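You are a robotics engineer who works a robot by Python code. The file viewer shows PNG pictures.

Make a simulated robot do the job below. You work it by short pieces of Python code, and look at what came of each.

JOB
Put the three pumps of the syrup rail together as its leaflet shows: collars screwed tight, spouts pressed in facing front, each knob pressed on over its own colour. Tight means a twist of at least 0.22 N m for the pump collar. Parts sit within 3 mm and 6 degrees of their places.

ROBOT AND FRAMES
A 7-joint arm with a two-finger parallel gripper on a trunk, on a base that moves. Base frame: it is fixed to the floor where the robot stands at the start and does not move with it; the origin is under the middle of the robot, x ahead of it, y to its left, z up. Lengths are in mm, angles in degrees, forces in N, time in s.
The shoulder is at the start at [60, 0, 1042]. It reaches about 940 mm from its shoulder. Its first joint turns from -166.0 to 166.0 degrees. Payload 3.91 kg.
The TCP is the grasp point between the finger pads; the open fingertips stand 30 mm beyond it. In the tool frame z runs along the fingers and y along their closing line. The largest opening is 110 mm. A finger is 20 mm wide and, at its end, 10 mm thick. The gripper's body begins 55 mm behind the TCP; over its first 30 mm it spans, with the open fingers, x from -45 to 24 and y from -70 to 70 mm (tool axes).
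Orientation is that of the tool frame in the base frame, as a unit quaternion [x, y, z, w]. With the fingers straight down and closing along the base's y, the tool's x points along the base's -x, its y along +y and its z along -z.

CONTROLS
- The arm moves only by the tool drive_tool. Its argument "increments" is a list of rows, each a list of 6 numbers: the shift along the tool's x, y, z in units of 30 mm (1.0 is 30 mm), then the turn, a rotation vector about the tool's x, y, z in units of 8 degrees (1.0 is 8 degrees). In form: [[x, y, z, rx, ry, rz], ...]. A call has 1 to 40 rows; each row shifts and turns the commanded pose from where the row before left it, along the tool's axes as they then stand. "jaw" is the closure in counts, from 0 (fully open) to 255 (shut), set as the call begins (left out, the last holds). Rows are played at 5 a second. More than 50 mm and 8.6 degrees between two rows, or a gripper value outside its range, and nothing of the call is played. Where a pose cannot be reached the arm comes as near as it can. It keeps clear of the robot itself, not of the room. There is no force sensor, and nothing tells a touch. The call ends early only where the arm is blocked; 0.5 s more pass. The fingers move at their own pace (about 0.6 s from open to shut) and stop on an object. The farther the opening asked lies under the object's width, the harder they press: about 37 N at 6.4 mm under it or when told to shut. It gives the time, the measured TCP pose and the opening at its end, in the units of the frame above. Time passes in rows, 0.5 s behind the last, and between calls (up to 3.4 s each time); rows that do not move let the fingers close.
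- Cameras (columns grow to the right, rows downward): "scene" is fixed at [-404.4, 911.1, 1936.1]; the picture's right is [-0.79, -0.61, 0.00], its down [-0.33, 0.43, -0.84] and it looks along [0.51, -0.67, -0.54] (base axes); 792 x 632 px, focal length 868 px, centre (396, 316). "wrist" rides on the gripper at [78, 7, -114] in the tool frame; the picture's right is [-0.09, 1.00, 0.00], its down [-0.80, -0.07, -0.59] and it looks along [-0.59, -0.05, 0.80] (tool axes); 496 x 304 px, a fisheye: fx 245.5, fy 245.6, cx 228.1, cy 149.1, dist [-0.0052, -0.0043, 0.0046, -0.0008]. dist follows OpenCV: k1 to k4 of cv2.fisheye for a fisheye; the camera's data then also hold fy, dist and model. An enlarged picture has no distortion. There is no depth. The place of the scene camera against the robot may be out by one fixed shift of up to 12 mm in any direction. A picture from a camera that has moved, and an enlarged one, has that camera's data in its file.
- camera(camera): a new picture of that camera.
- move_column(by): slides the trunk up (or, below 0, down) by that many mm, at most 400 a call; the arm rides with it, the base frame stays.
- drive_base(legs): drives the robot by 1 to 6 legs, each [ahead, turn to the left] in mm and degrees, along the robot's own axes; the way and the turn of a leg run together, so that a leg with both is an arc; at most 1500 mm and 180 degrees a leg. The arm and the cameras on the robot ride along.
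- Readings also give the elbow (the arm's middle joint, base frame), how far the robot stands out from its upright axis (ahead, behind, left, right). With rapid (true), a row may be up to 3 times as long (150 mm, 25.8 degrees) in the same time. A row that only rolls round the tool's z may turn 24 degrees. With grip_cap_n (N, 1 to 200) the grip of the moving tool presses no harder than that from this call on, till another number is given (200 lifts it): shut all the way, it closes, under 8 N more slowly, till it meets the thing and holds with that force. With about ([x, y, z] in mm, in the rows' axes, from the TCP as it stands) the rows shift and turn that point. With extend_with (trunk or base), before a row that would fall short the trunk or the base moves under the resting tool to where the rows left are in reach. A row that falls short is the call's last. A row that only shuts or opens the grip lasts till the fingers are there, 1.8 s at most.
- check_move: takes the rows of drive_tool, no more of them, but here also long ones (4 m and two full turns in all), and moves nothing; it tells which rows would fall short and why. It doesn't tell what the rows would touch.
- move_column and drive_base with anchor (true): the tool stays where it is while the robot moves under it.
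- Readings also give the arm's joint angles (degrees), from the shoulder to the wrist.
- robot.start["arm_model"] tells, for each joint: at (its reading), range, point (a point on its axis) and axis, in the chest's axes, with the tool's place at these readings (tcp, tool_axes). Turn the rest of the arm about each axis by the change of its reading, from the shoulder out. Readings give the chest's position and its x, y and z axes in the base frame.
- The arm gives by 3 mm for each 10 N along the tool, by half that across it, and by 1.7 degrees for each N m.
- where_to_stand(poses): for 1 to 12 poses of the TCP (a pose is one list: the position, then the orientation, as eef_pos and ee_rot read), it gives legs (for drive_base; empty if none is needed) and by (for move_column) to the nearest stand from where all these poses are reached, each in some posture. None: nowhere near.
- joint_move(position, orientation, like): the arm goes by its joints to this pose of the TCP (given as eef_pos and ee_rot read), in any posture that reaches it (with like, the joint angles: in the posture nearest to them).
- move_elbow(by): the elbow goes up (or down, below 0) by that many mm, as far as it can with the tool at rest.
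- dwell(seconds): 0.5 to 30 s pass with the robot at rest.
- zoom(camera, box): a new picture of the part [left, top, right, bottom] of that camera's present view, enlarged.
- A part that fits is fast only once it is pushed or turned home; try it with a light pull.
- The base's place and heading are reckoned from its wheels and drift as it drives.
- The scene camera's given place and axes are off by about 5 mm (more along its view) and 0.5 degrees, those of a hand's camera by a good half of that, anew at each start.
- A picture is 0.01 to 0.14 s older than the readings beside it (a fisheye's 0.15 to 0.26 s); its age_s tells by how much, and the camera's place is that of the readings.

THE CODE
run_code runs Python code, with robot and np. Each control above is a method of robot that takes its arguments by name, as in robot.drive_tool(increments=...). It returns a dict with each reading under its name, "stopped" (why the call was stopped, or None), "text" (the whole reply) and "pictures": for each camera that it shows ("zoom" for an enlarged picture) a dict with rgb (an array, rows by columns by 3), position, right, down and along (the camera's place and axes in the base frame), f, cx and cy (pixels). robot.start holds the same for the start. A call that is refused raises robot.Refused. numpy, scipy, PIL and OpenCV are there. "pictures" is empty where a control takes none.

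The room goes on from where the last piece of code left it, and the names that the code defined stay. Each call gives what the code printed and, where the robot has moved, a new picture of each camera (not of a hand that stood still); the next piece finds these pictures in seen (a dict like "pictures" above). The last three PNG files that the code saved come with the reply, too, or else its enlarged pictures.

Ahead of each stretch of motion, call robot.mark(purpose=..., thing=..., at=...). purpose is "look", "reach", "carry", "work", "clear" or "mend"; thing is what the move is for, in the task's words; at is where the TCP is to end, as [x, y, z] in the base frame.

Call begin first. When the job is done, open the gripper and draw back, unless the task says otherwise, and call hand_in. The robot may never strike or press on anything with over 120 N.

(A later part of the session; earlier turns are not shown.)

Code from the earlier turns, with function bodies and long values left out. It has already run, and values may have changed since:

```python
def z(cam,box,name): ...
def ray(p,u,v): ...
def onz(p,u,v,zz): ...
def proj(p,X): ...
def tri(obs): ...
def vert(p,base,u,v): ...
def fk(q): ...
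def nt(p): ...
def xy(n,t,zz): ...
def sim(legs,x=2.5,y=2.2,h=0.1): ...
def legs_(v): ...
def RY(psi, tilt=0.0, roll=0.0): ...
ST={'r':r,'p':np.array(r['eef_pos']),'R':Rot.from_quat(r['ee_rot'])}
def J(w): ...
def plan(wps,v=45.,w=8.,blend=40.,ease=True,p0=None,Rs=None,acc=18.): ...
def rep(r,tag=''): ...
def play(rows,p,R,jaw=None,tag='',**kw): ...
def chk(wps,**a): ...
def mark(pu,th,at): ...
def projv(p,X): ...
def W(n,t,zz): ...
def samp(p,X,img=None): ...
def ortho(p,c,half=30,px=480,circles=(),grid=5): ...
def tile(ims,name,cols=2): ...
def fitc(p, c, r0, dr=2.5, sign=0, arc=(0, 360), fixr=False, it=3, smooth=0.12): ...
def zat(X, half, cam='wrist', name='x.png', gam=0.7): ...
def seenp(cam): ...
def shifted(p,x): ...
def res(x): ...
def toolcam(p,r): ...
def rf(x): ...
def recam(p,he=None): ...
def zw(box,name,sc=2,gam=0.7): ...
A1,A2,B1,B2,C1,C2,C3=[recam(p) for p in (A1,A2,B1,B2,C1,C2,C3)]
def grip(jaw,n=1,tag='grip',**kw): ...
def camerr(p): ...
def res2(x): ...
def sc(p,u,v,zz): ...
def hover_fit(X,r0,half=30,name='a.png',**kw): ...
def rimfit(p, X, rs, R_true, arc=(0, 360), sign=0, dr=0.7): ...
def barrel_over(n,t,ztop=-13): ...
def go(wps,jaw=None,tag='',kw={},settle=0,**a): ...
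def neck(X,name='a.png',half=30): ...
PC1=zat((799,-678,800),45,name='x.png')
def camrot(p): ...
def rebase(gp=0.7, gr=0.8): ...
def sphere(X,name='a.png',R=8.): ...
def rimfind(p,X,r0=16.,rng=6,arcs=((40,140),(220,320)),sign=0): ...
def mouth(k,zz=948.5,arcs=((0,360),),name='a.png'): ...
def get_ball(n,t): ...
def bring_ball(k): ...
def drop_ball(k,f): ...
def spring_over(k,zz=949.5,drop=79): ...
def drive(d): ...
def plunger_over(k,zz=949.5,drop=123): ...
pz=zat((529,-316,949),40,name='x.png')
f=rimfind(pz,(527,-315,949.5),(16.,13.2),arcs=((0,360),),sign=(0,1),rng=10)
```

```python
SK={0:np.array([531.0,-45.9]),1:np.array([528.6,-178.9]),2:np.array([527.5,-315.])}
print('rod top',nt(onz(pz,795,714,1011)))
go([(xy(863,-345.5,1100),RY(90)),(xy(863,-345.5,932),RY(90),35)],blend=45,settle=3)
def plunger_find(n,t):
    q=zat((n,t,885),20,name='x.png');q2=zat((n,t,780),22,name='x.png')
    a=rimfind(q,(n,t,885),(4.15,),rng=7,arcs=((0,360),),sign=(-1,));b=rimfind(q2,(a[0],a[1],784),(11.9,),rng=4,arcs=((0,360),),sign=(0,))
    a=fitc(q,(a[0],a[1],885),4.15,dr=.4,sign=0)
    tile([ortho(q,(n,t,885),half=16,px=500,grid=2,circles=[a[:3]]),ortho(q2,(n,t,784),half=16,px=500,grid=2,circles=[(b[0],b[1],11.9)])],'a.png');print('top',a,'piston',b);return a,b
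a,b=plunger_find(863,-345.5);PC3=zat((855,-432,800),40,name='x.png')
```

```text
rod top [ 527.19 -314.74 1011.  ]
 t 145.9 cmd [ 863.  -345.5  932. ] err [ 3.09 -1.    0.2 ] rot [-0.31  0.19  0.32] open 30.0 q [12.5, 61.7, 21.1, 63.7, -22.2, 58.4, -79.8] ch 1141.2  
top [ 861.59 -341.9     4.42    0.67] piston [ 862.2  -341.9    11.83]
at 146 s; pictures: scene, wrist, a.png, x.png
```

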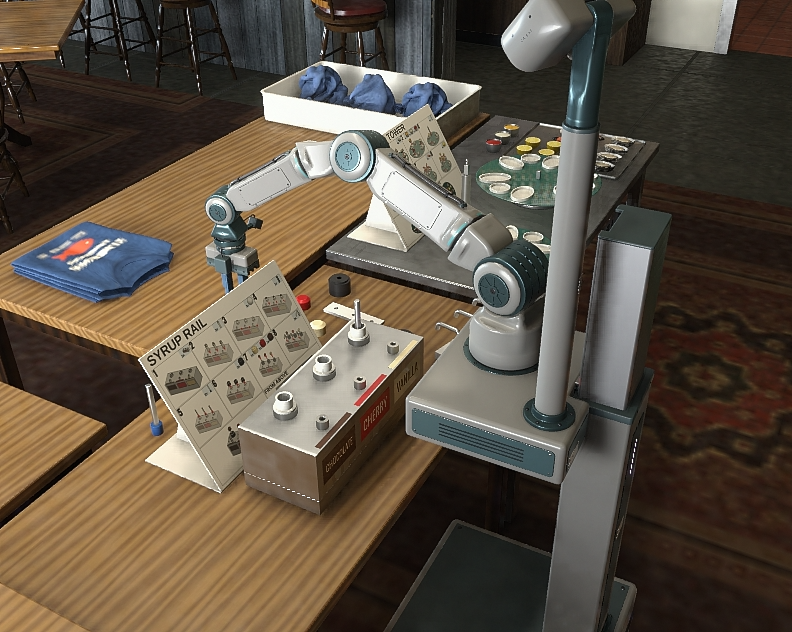

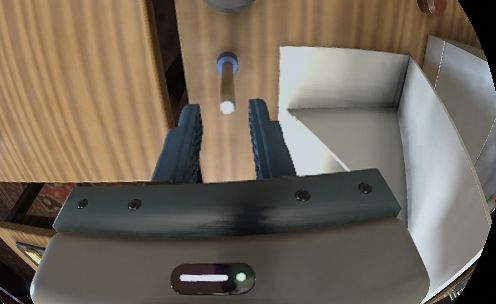

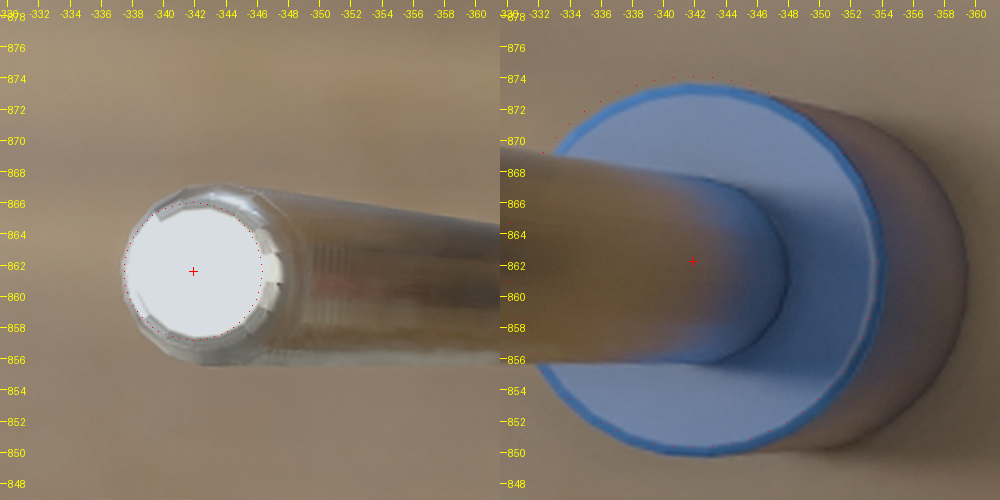

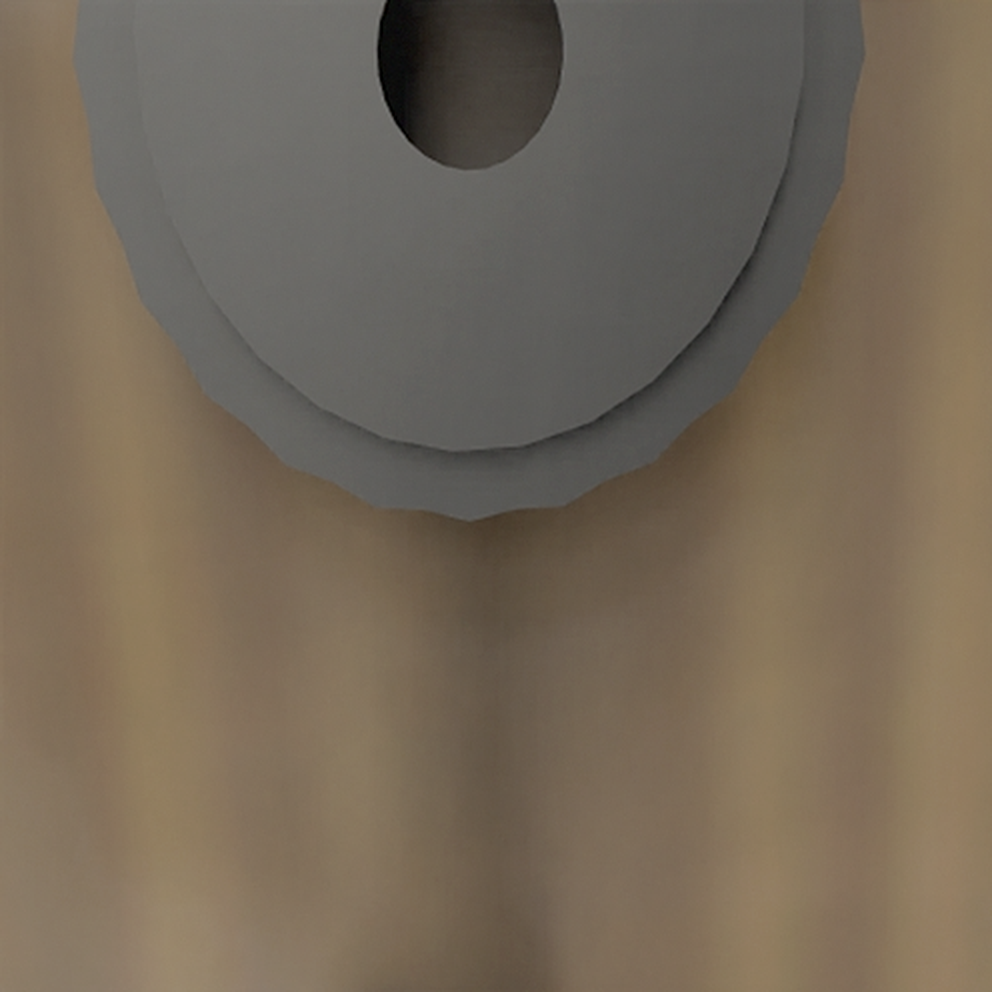

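```python
go([(xy(861.6,-342.2,916),RY(90)),(xy(861.6,-342.2,883),RY(90))],v=18,blend=6)
r=grip(255,n=2);assert 8<r['opening']<13.5
mark('carry','plunger',xy(*SK[1],1010))
wp=[(xy(861.6,-342.2,1182),RY(90),42),(xy(*SK[1],1182),RY(90)),(xy(*SK[1],1110),RY(90)),(xy(*SK[1],1079),RY(90),8)]
go(wp,blend=45,settle=3)
def plunger_over(k,zz=949.5,drop=123):
    c=nt(ST['p']);X=(SK[k][0],SK[k][1],zz);p=zat((X[0],X[1],zz+15),32,name='x.png');f=rimfind(p,X,(16.,13.2),arcs=((170,370),),sign=(0,1))
    zb=c[2]-drop;q=dict(p);rgb=p['rgb'].astype(float);q['rgb']=np.repeat((128+rgb[...,2]-rgb[...,0])[...,None],3,2)
    g=rimfind(q,(c[0],c[1],zb+24),(12.,),rng=4,arcs=((140,400),),sign=(-1,));h=fitc(p,(g[0],g[1],zb+1),11.9,dr=.9,sign=0,arc=(215,325),fixr=True)
    tile([ortho(p,X,half=20,px=500,circles=[(f[0],f[1],16),(f[0],f[1],13.2)],grid=2),ortho(p,(X[0],X[1],zb+1),half=20,px=500,circles=[(h[0],h[1],11.9)],grid=2),ortho(p,(X[0],X[1],zb+24),half=20,px=500,circles=[(g[0],g[1],12)],grid=2)],'a.png',cols=3);print('mouth',f,'piston bottom',h,'piston top',g,'tcp',c);return p,f,h,g
p,f,h,g=plunger_over(1);S=zat((535,-185,965),40,cam='scene',name='b.png')
```

```text
t 147.2 cmd [ 861.6 -342.2  883. ] err [ 3.46 -0.78 -0.3 ] rot [-0.32  0.03  0.32] open 30.0 q [11.8, 65.8, 20.1, 63.6, -23.0, 54.3, -79.1] ch 1141.2  
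grip t 148.0 cmd [ 861.6 -342.2  883. ] err [ 3.6  -1.11 -0.5 ] rot [-0.31  0.19  0.32] open 11.0 q [11.7, 65.9, 20.0, 63.5, -23.0, 54.3, -79.1] ch 1141.2  
 t 153.3 cmd [ 528.6 -178.9 1079. ] err [ 2.9  -0.99 -0.3 ] rot [-0.31  0.19  0.32] open 11.0 q [8.1, 9.6, 34.9, 128.9, -8.3, 43.7, -57.3] ch 1141.6  
mouth [ 527.2  -178.9    29.44] piston bottom [ 528.63 -178.53   11.9     1.  ] piston top [ 528.4 -178.7   20. ] tcp [ 528.6 -178.9 1079. ]
at 153 s; pictures: scene, wrist, x.png, a.png, b.png
```

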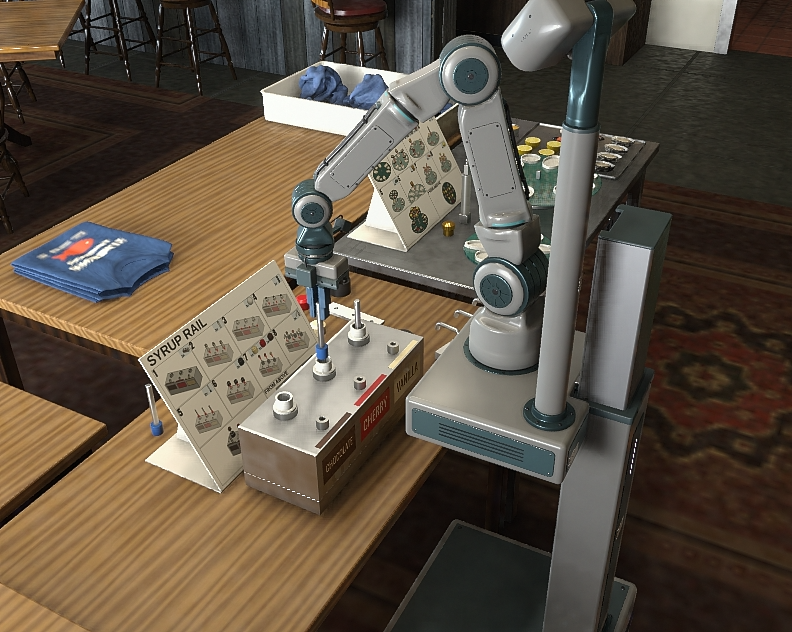

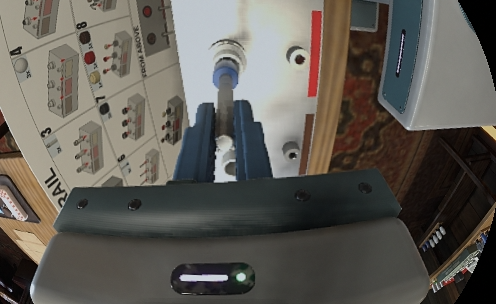

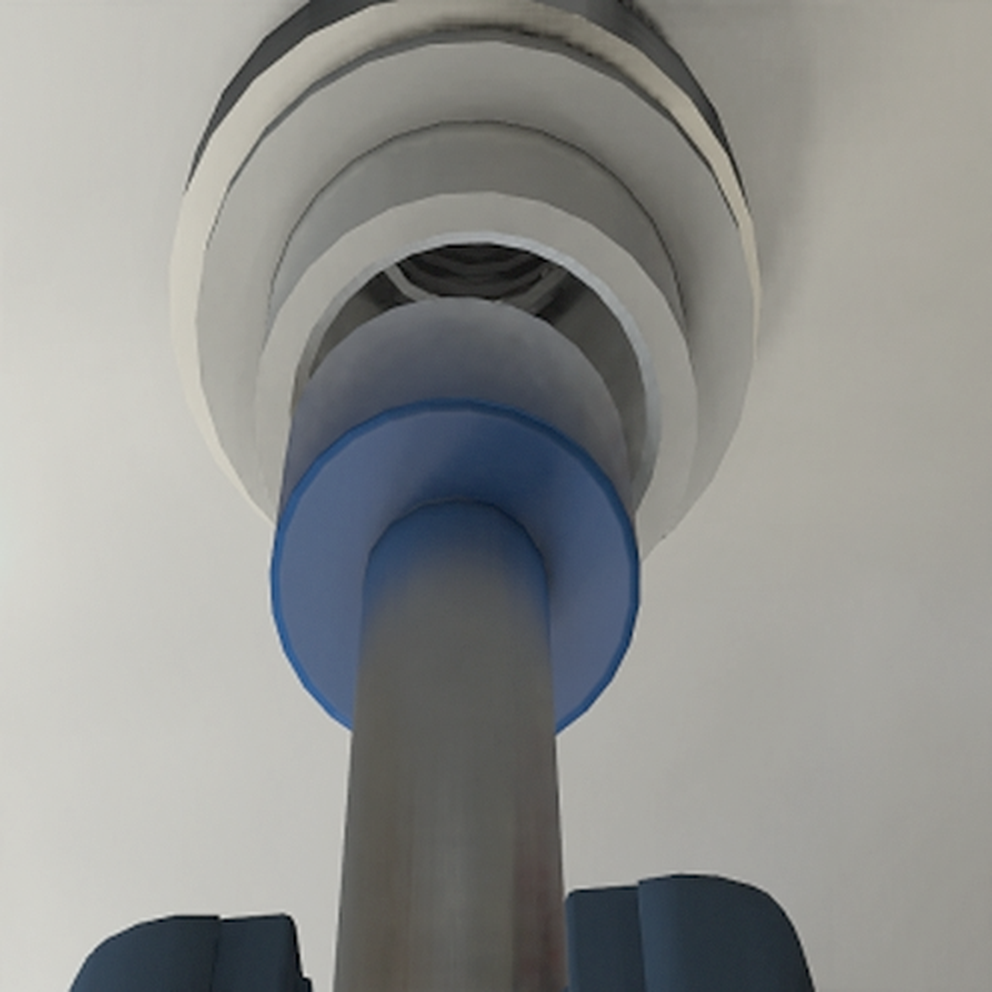

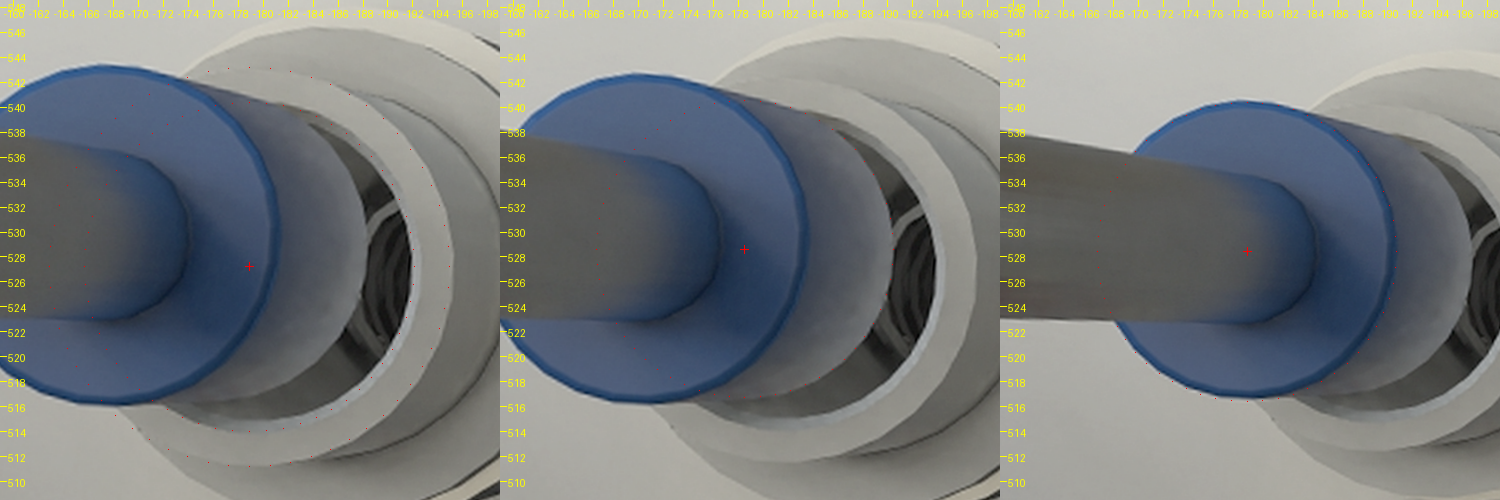

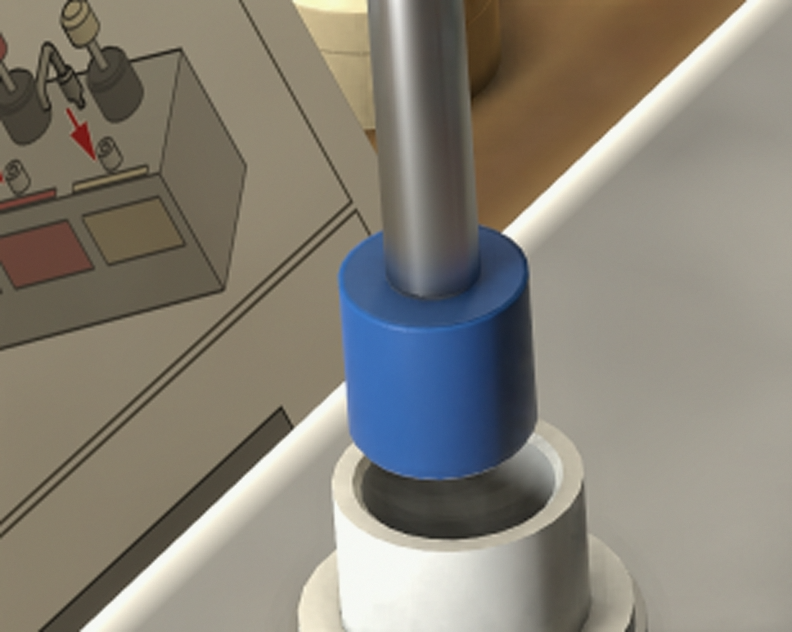

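```python
def plunger_in(k,f,h):
    c=nt(ST['p']);n_,t_=c[0]+f[0]-h[0],c[1]+f[1]-.15-h[1]
    r=go([(xy(n_,t_,c[2]-2.5),RY(90),3),(xy(n_,t_,1064),RY(90),4.5)],blend=1)
    assert r['eef_pos'][2]-ST['p'][2]<3,'caught'
    go([(xy(n_,t_,1018),RY(90),16),(xy(n_,t_,1008),RY(90),6)],blend=1)
    mark('clear','plunger',xy(n_,t_,1100))
    grip(J(30),n=3)
plunger_in(1,f,h);SK[1]=f[:2].copy()
S=zat((535,-250,985),110,cam='scene',name='b.png')
c=nt(ST['p'])
wp=[(xy(c[0],c[1],1105),RY(90)),(xy(842.5,-16,1112),RY(180)),(xy(842.5,-16,934),RY(180),35)];chk(wp,blend=40)
Lf=zat((690,-60,890),130,name='a.png')
```

```text
t 154.5 cmd [ 527.17 -179.42 1064.  ] err [ 2.78 -0.62 -0.4 ] rot [-0.31  0.19  0.32] open 11.0 q [7.3, 11.3, 34.4, 130.1, -10.0, 41.1, -55.6] ch 1141.6  
 t 155.7 cmd [ 527.17 -179.42 1008.  ] err [ 2.24 -0.22  0.4 ] rot [-0.32  0.03  0.32] open 11.0 q [2.8, 18.8, 30.3, 132.8, -18.2, 32.2, -48.1] ch 1141.7  
grip t 156.6 cmd [ 527.17 -179.42 1008.  ] err [ 1.39 -1.09 -1.1 ] rot [-0.32  0.03  0.32] open 30.1 q [2.7, 18.9, 30.2, 132.9, -18.3, 32.1, -47.9] ch 1141.6  
21 every row is in reach
at 157 s; pictures: scene, wrist, b.png, a.png
```

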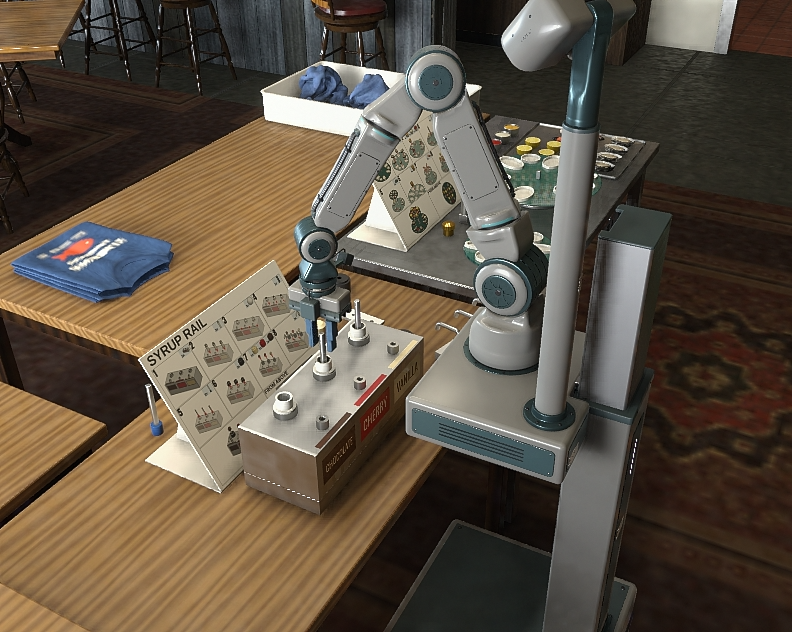

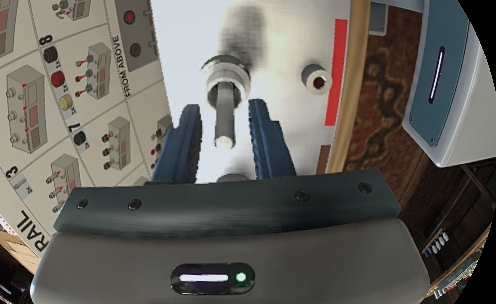

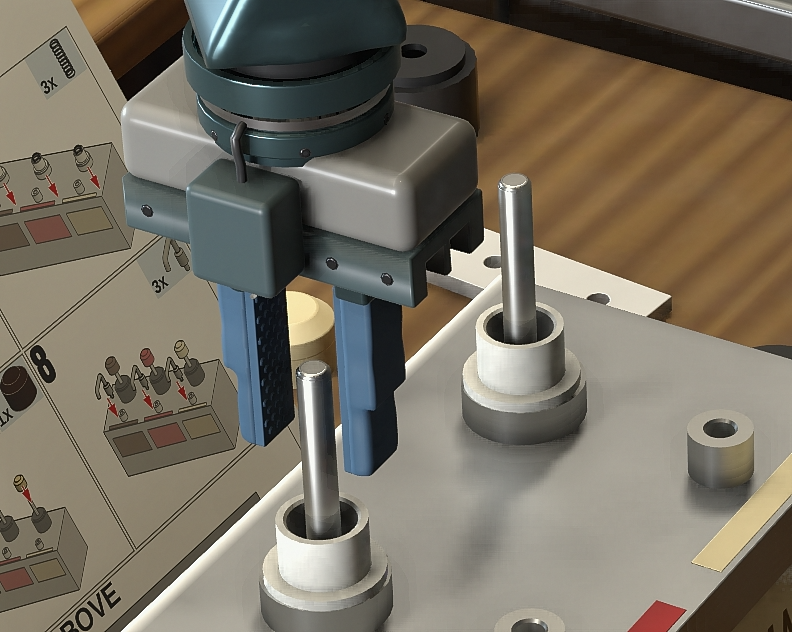

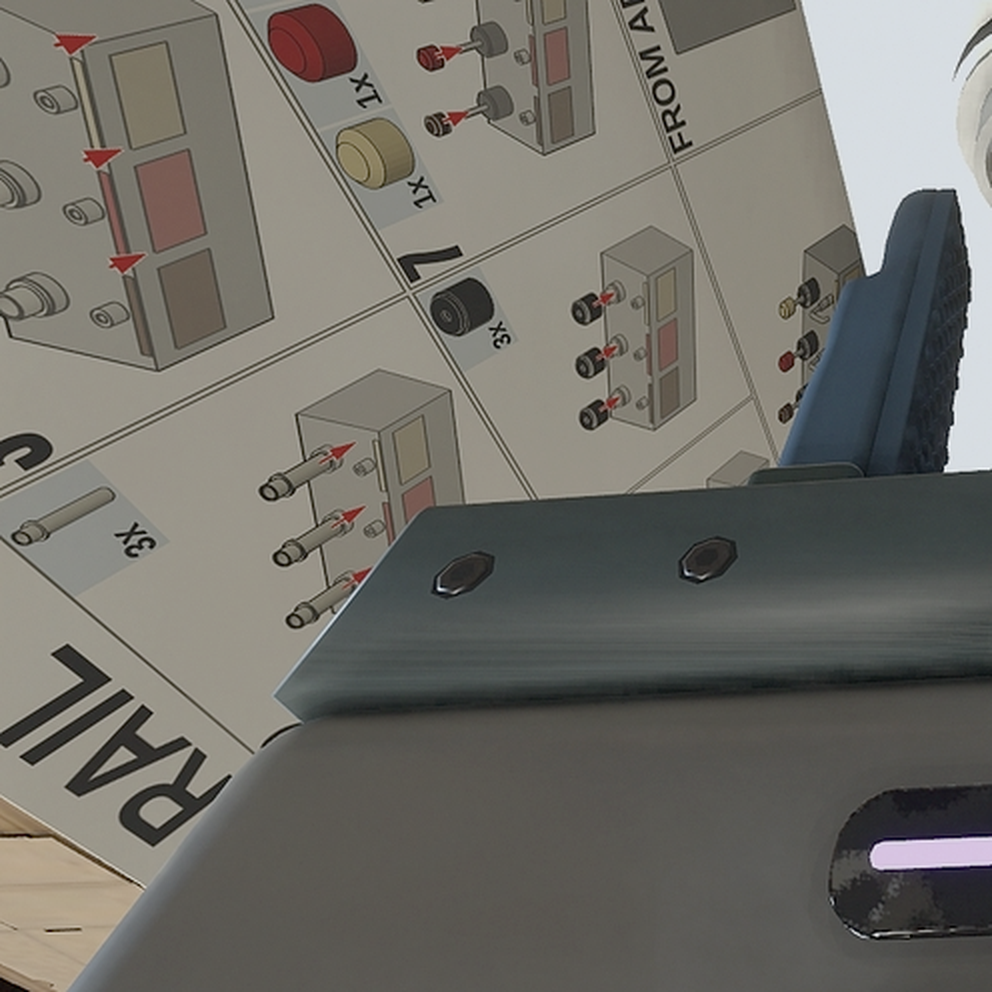

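```python
mark('reach','plunger',xy(842.5,-16,883))
go(wp,blend=40,settle=3)
a,b=plunger_find(842.5,-16);S=zat((810,-20,980),170,cam='scene',name='b.png')
```

```text
t 161.5 cmd [842.5 -16.  934. ] err [-1.17  0.83 -0.7 ] rot [-0.24 -0.1   0.26] open 30.1 q [-13.1, 74.1, 38.8, 42.4, -39.6, 72.4, -140.2] ch 1140.9  
top [837.68 -18.65   4.18   0.77] piston [841.3  -22.     4.82]
at 162 s; pictures: scene, wrist, x.png, a.png, b.png
```

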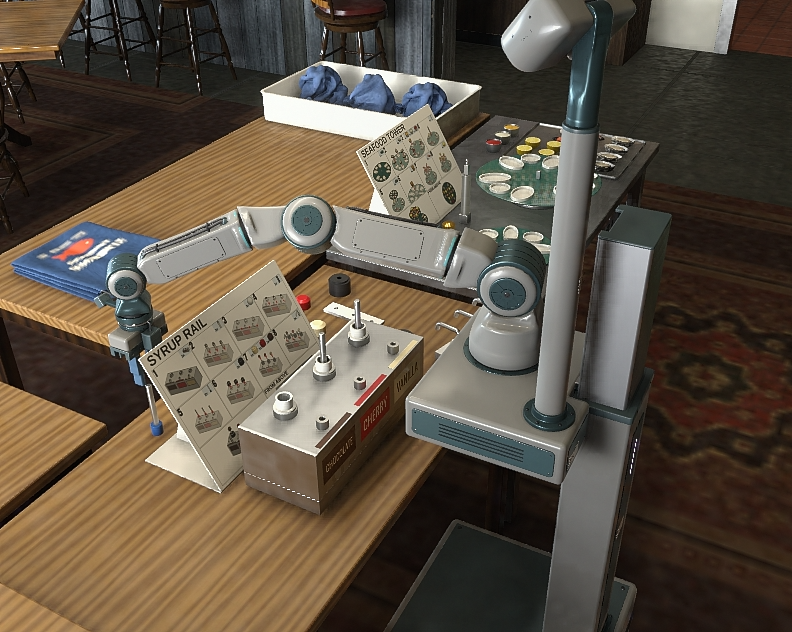

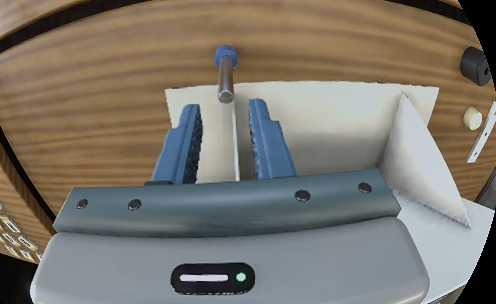

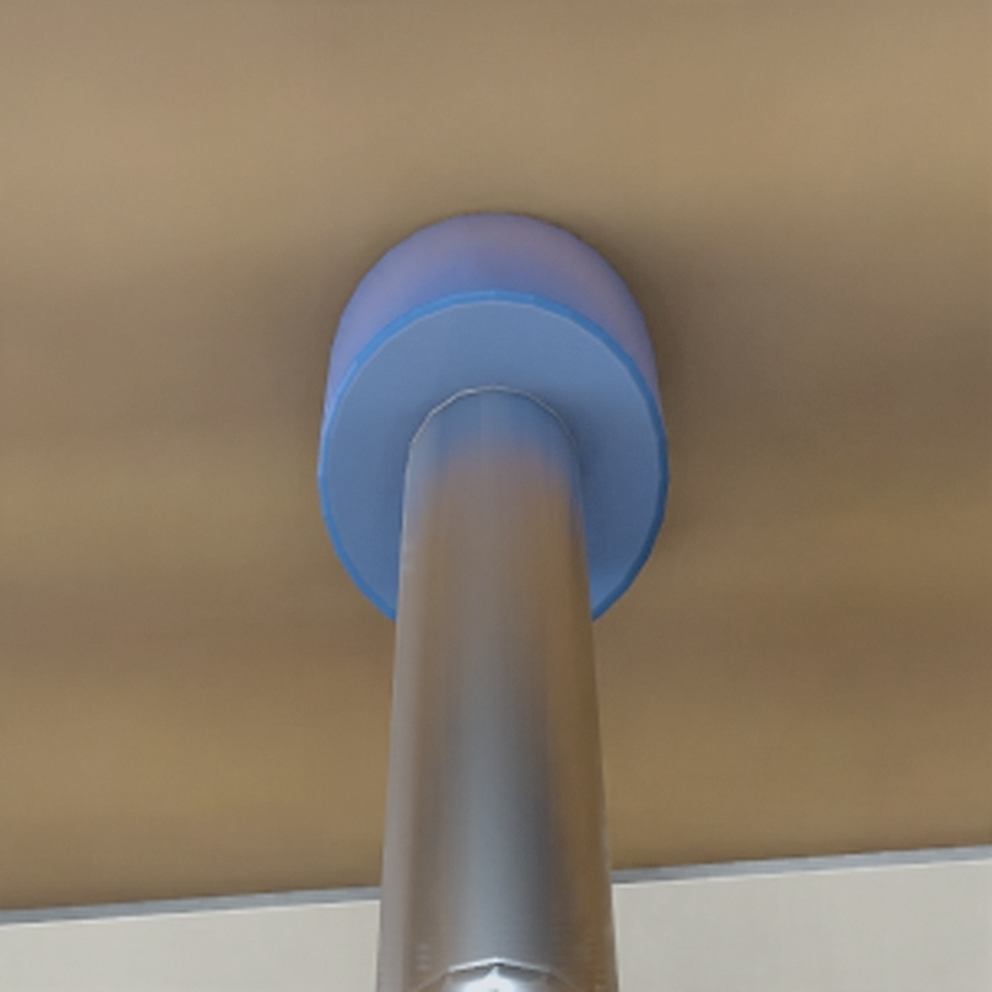

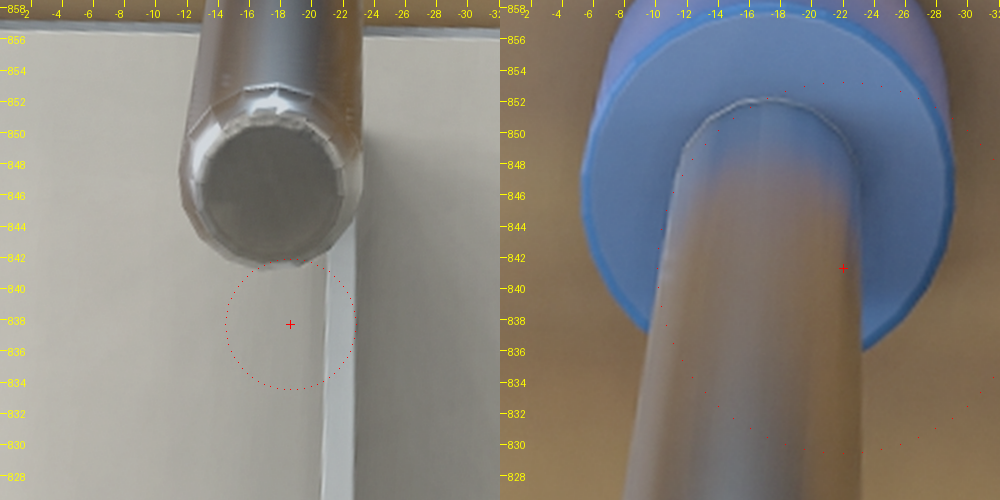

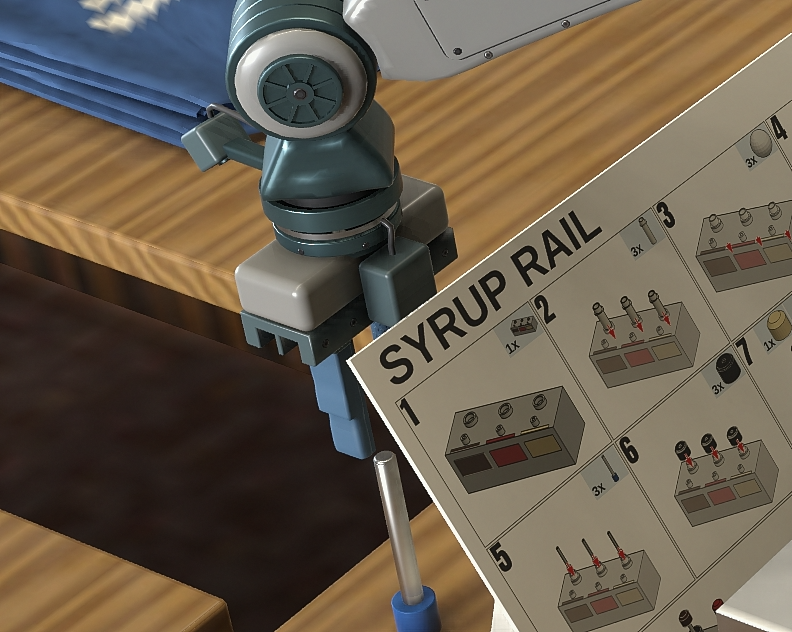

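```python
go([(xy(846.1,-17.4,916),RY(180)),(xy(846.1,-17.4,883),RY(180))],v=18,blend=6)
r=grip(255,n=2);assert 8<r['opening']<13.5
mark('carry','plunger',xy(*SK[0],1010))
wp=[(xy(846,-17.4,1030),RY(180),40),(xy(820,-85,1188),RY(170)),(xy(*SK[0],1185),RY(90)),(xy(*SK[0],1110),RY(90)),(xy(*SK[0],1079),RY(90),8)]
rows,_,_=plan(wp,blend=40);t_=robot.check_move(increments=rows)['text'];print(t_);assert 'every row' in t_
go(wp,blend=40,settle=3)
p,f,h,g=plunger_over(0);S=zat((535,-50,965),40,cam='scene',name='b.png')
```

```text
t 162.7 cmd [846.1 -17.4 883. ] err [ 0.22  1.09 -2.8 ] rot [-0.24 -0.1   0.26] open 30.1 q [-14.1, 79.6, 37.6, 38.9, -40.1, 69.7, -141.4] ch 1140.9  
grip t 163.5 cmd [846.1 -17.4 883. ] err [-0.64  0.22 -2.6 ] rot [-0.24 -0.1   0.26] open 10.8 q [-14.2, 79.5, 37.6, 38.8, -40.1, 69.8, -141.5] ch 1140.9  
every row is in reach
 t 169.2 cmd [ 531.   -45.9 1079. ] err [ 2.51 -0.79  0.4 ] rot [-0.15  0.17  0.48] open 10.8 q [-9.5, 20.6, 36.5, 115.4, -15.9, 49.1, -35.1] ch 1140.9  
mouth [529.6  -44.7   28.97] piston bottom [530.71 -44.78  11.9    0.96] piston top [530.8 -44.9  20. ] tcp [ 531.   -45.9 1079. ]
at 169 s; pictures: scene, wrist, x.png, a.png, b.png
```

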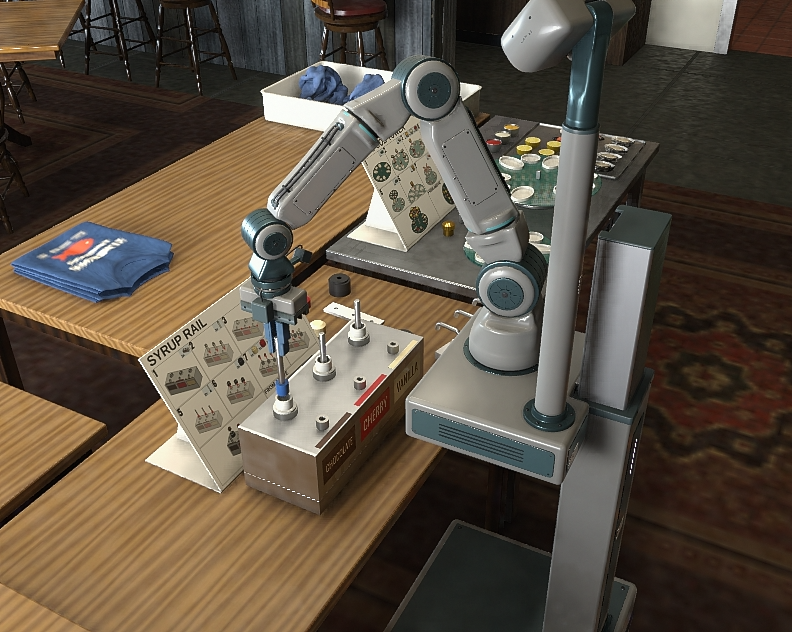

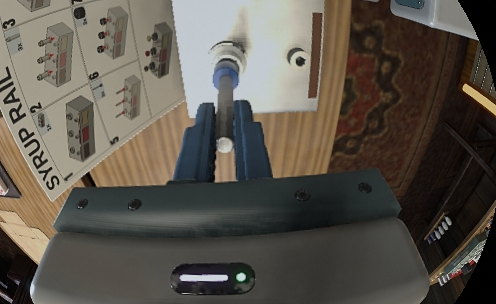

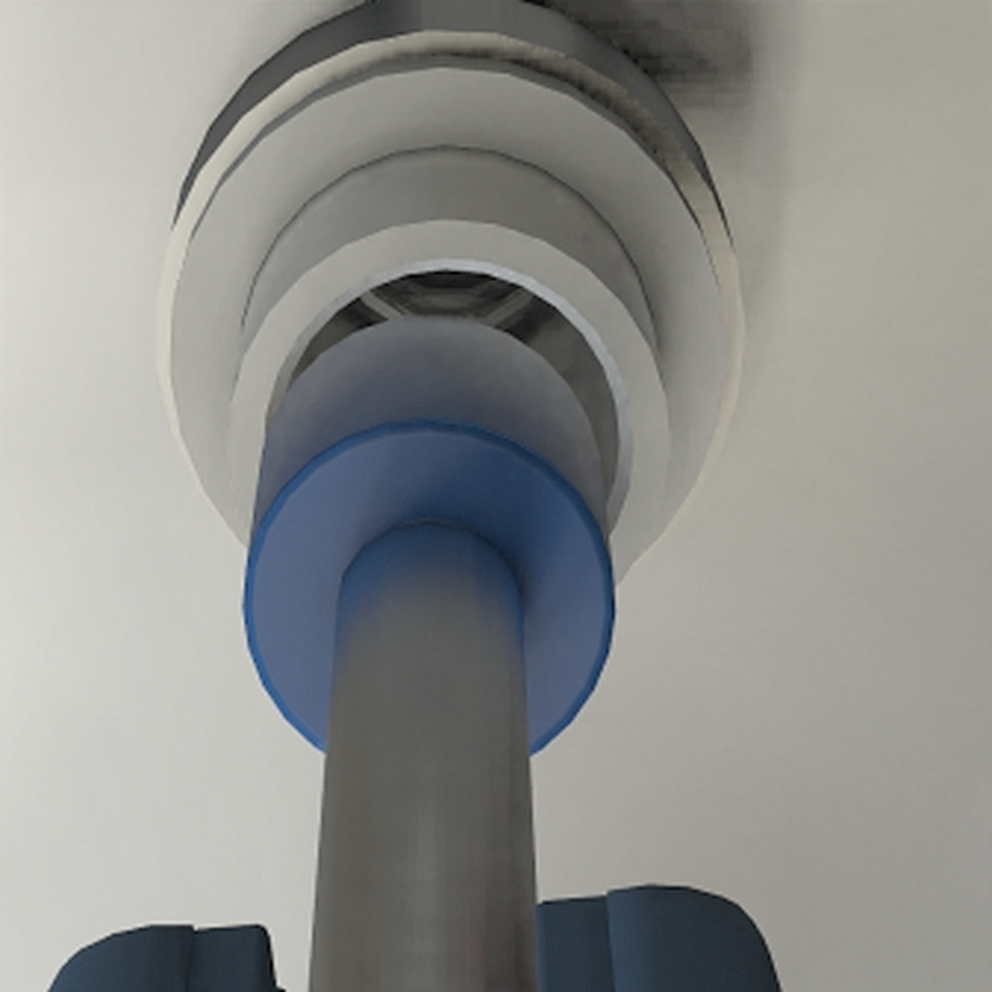

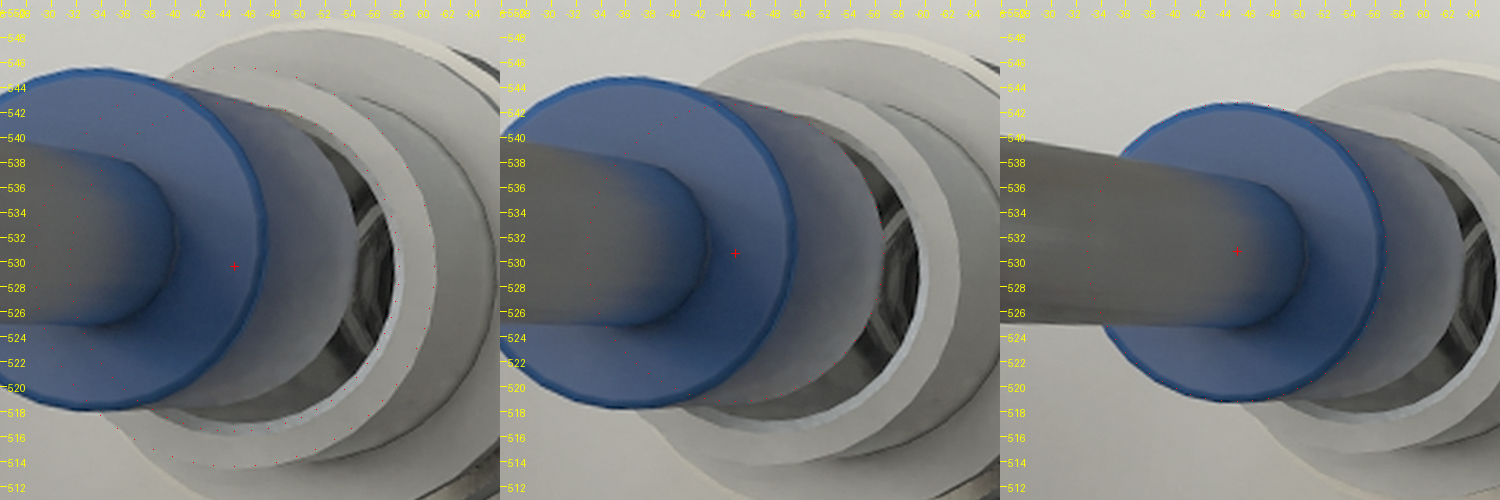

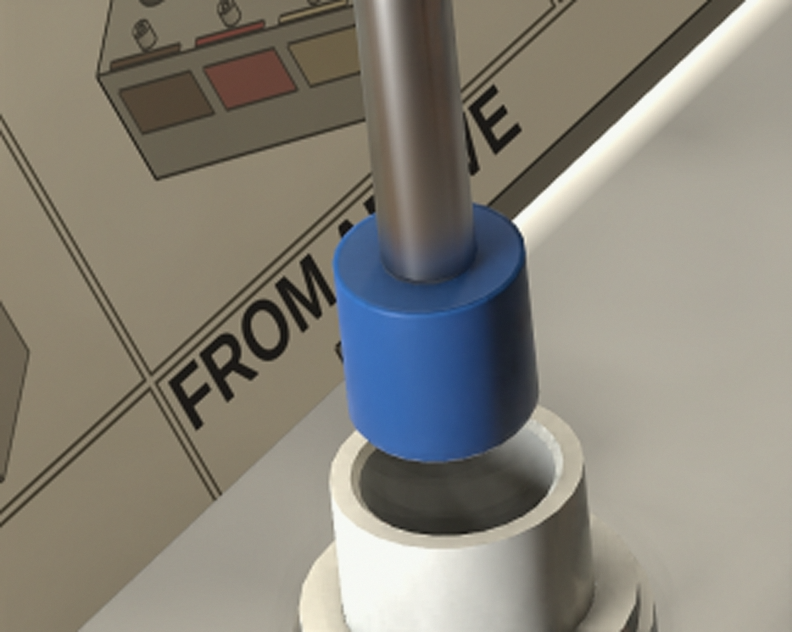

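```python
h[1]-=0.5
plunger_in(0,f,h);SK[0]=f[:2].copy()
S=zat((535,-180,985),170,cam='scene',name='b.png');Pr0=zat((530,-45,985),45,name='x.png')
print('col2',nt(onz(recam(A2),409,533,802)))
for q_,uv in((PC1,(513,543)),):print('col1',nt(onz(q_,*uv,802)))
c=nt(ST['p']);mark('reach','pump collar',xy(528,-522,802))
go([(xy(c[0],c[1],1068),RY(90)),(xy(528,-522,1068),RY(90)),(xy(528,-522,850),RY(90),35)],blend=25,settle=3,jaw=J(78))
p=zat((528,-522,790),45,name='c.png')
tile([ortho(p,(528,-522,802),half=36,px=700,grid=4),ortho(p,(528,-522,760),half=36,px=700,grid=4)],'a.png')
```

```text
t 170.3 cmd [ 529.89  -45.47 1064.  ] err [ 2.88  0.42 -0.5 ] rot [-0.13  0.34  0.48] open 10.8 q [-10.5, 22.0, 35.7, 116.3, -17.2, 47.1, -33.7] ch 1140.9  
 t 171.7 cmd [ 529.89  -45.47 1008.  ] err [ 1.97  1.08 -0.3 ] rot [-0.15  0.17  0.48] open 10.8 q [-14.3, 27.9, 31.7, 118.8, -22.8, 39.4, -29.0] ch 1141.0  
grip t 173.0 cmd [ 529.89  -45.47 1008.  ] err [ 0.64 -0.22 -2.  ] rot [-0.15  0.17  0.48] open 29.8 q [-14.2, 27.9, 31.6, 119.0, -22.8, 39.2, -28.9] ch 1140.9  
col2 [ 531.01 -519.09  802.  ]
col1 [ 797.68 -679.31  802.  ]
 t 177.8 cmd [ 528. -522.  850.] err [ 2.37 -0.3   0.6 ] rot [-0.31  0.19  0.48] open 78.2 q [35.6, 42.7, 4.6, 127.9, -19.4, 10.1, -102.9] ch 1142.3
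at 178 s; pictures: scene, wrist, x.png, c.png, a.png
```

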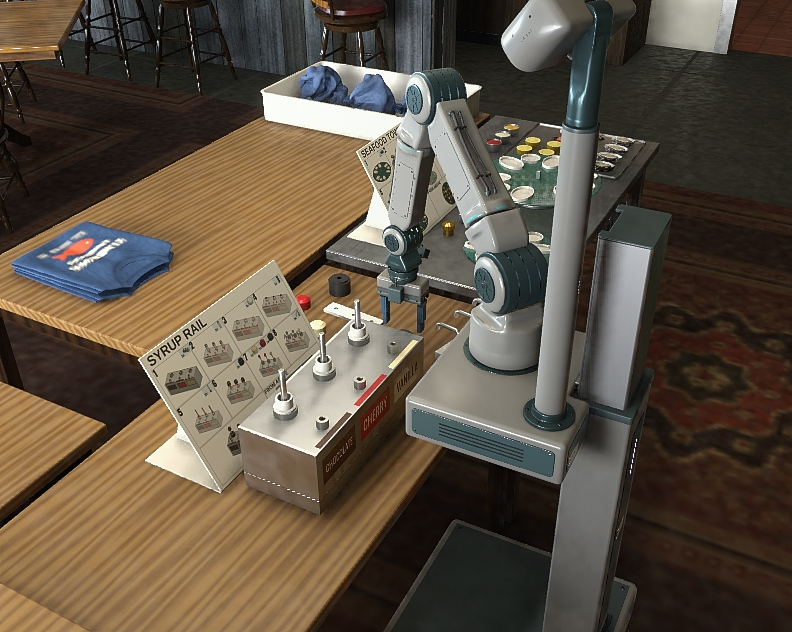

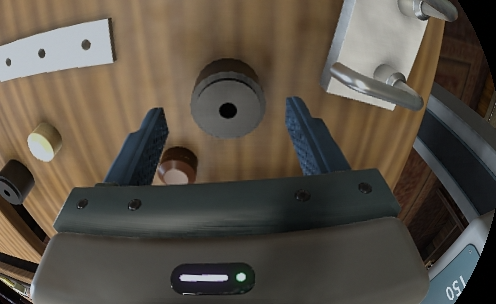

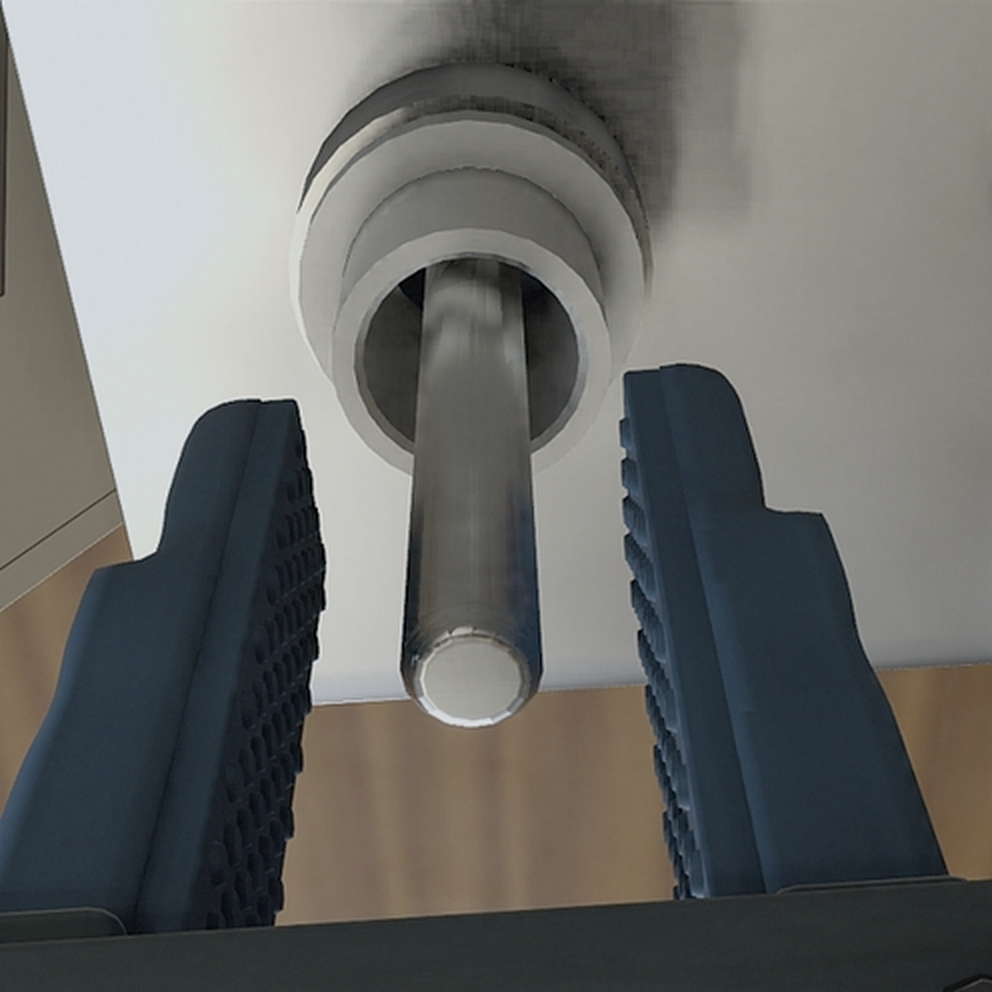

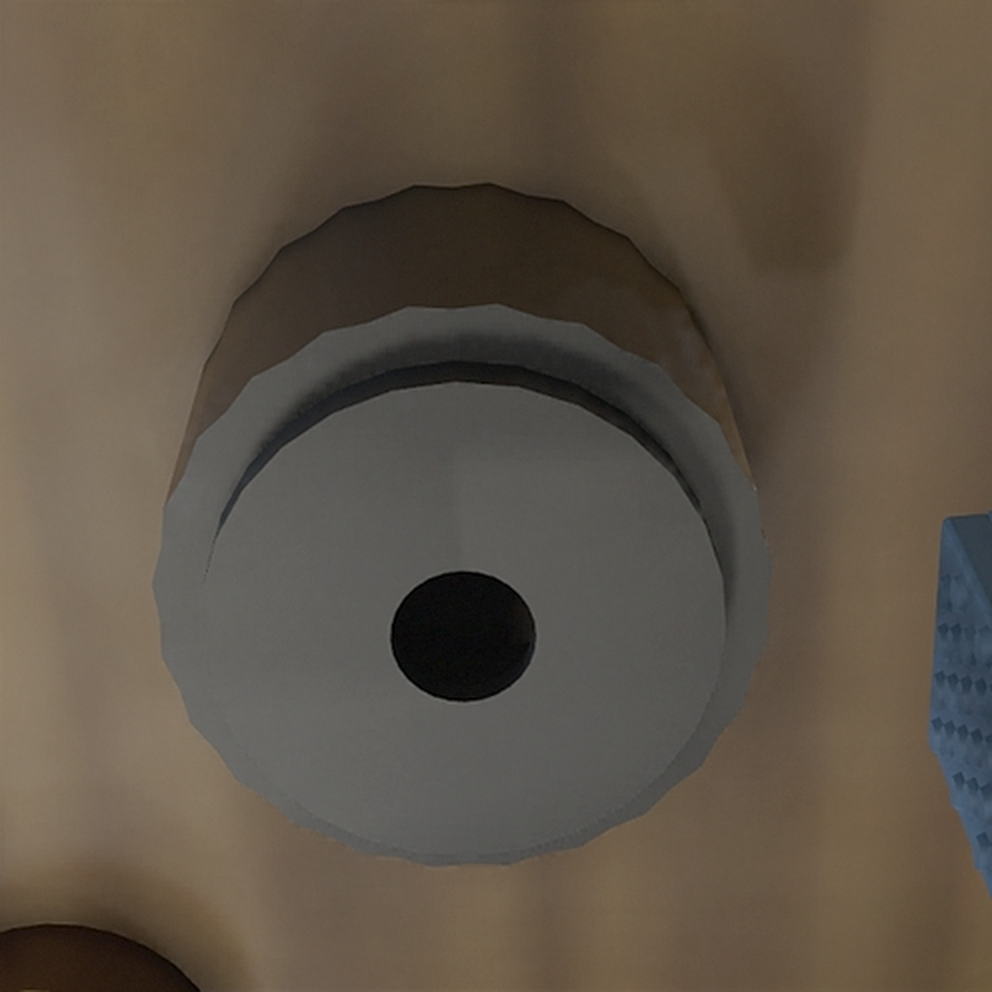

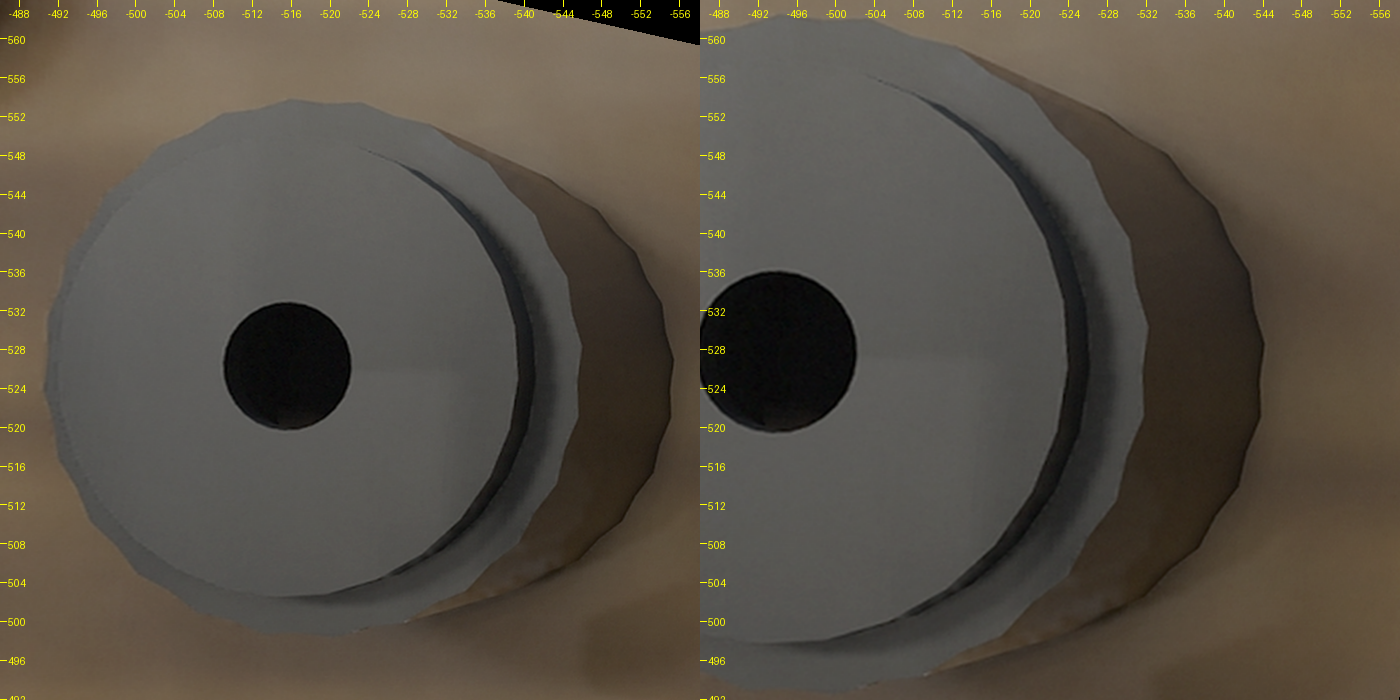

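```python
Wf=dict(seen['wrist']);print('spout tip',[nt(onz(Wf,333,70,zz)) for zz in(835,850)])
f=rimfind(Pr0,(529.6,-44.7,949.5),(16.,13.2),arcs=((0,360),),sign=(0,1));print('s0 mouth',f,'rod',nt(onz(Pr0,472,680,1011)),nt(onz(Pr0,472,680,1012)))
go([(xy(526.3,-515.6,836),RY(90)),(xy(526.3,-515.6,802),RY(90))],v=18,blend=6)
r=grip(255,n=2);assert 52<r['opening']<59
def collar_in_hand(dz=0.,name='c.png'):
    c=nt(ST['p']);p=zat((c[0],c[1],c[2]-8),36,name='x.png');f=fitc(p,(c[0],c[1],c[2]+dz),6.55,dr=3,sign=1)
    ps=nt(p['position']);psi=np.degrees(np.arctan2(ps[1]-c[1],ps[0]-c[0]))
    g=fitc(p,(f[0],f[1],c[2]+dz),23.7,dr=1,sign=-1,arc=(psi-50,psi+50));Y=ps+(np.array([f[0],f[1],c[2]+dz])-ps)*HR/f[2]
    tile([ortho(p,(c[0],c[1],c[2]+dz),half=34,px=600,grid=4,circles=[f[:3],g[:3]])],name);e=ST['R'].inv().apply(xy(f[0],f[1],c[2]+dz)-ST['p'])
    print('hole',f,'disc',g,'tool offset',e,'z by radius',Y[2]-c[2]);return p,f,e
HR=fitc(p,(526.3,-515.6,802),6.55,dr=1,sign=1)[2];print(HR)
pc_,f,e=collar_in_hand()
mark('carry','pump collar',xy(*SK[0],985))
wp=[(xy(526.3,-515.6,1085),RY(100),42),(xy(*SK[0],1088),RY(215)),(xy(*SK[0],1062),RY(215),8)]
rows,_,_=plan(wp,blend=35);t_=robot.check_move(increments=rows)['text'];print(len(rows),t_)
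```

```text
spout tip [array([ 466.45, -557.95,  835.  ]), array([ 473.14, -563.01,  850.  ])]
s0 mouth [530.   -44.1   26.62] rod [ 529.49  -44.14 1011.  ] [ 529.42  -44.86 1012.  ]
 t 179.1 cmd [ 526.3 -515.6  802. ] err [ 2.46 -0.55  1.2 ] rot [-0.24  0.1   0.48] open 78.2 q [32.0, 50.3, 1.3, 126.4, -20.1, 3.6, -101.0] ch 1142.3  
grip t 180.1 cmd [ 526.3 -515.6  802. ] err [ 2.41 -0.85  0.9 ] rot [-0.15  0.17  0.48] open 57.0 q [32.0, 50.3, 1.3, 126.4, -20.1, 3.7, -101.0] ch 1142.3  
6.583755963974915
hole [ 526.12 -515.9     6.61    1.  ] disc [ 525.99 -515.23   24.39    0.88] tool offset [0.3  0.18 0.  ] z by radius 0.4696485189078885
26 every row is in reach
at 180 s; pictures: scene, wrist, x.png, c.png
```

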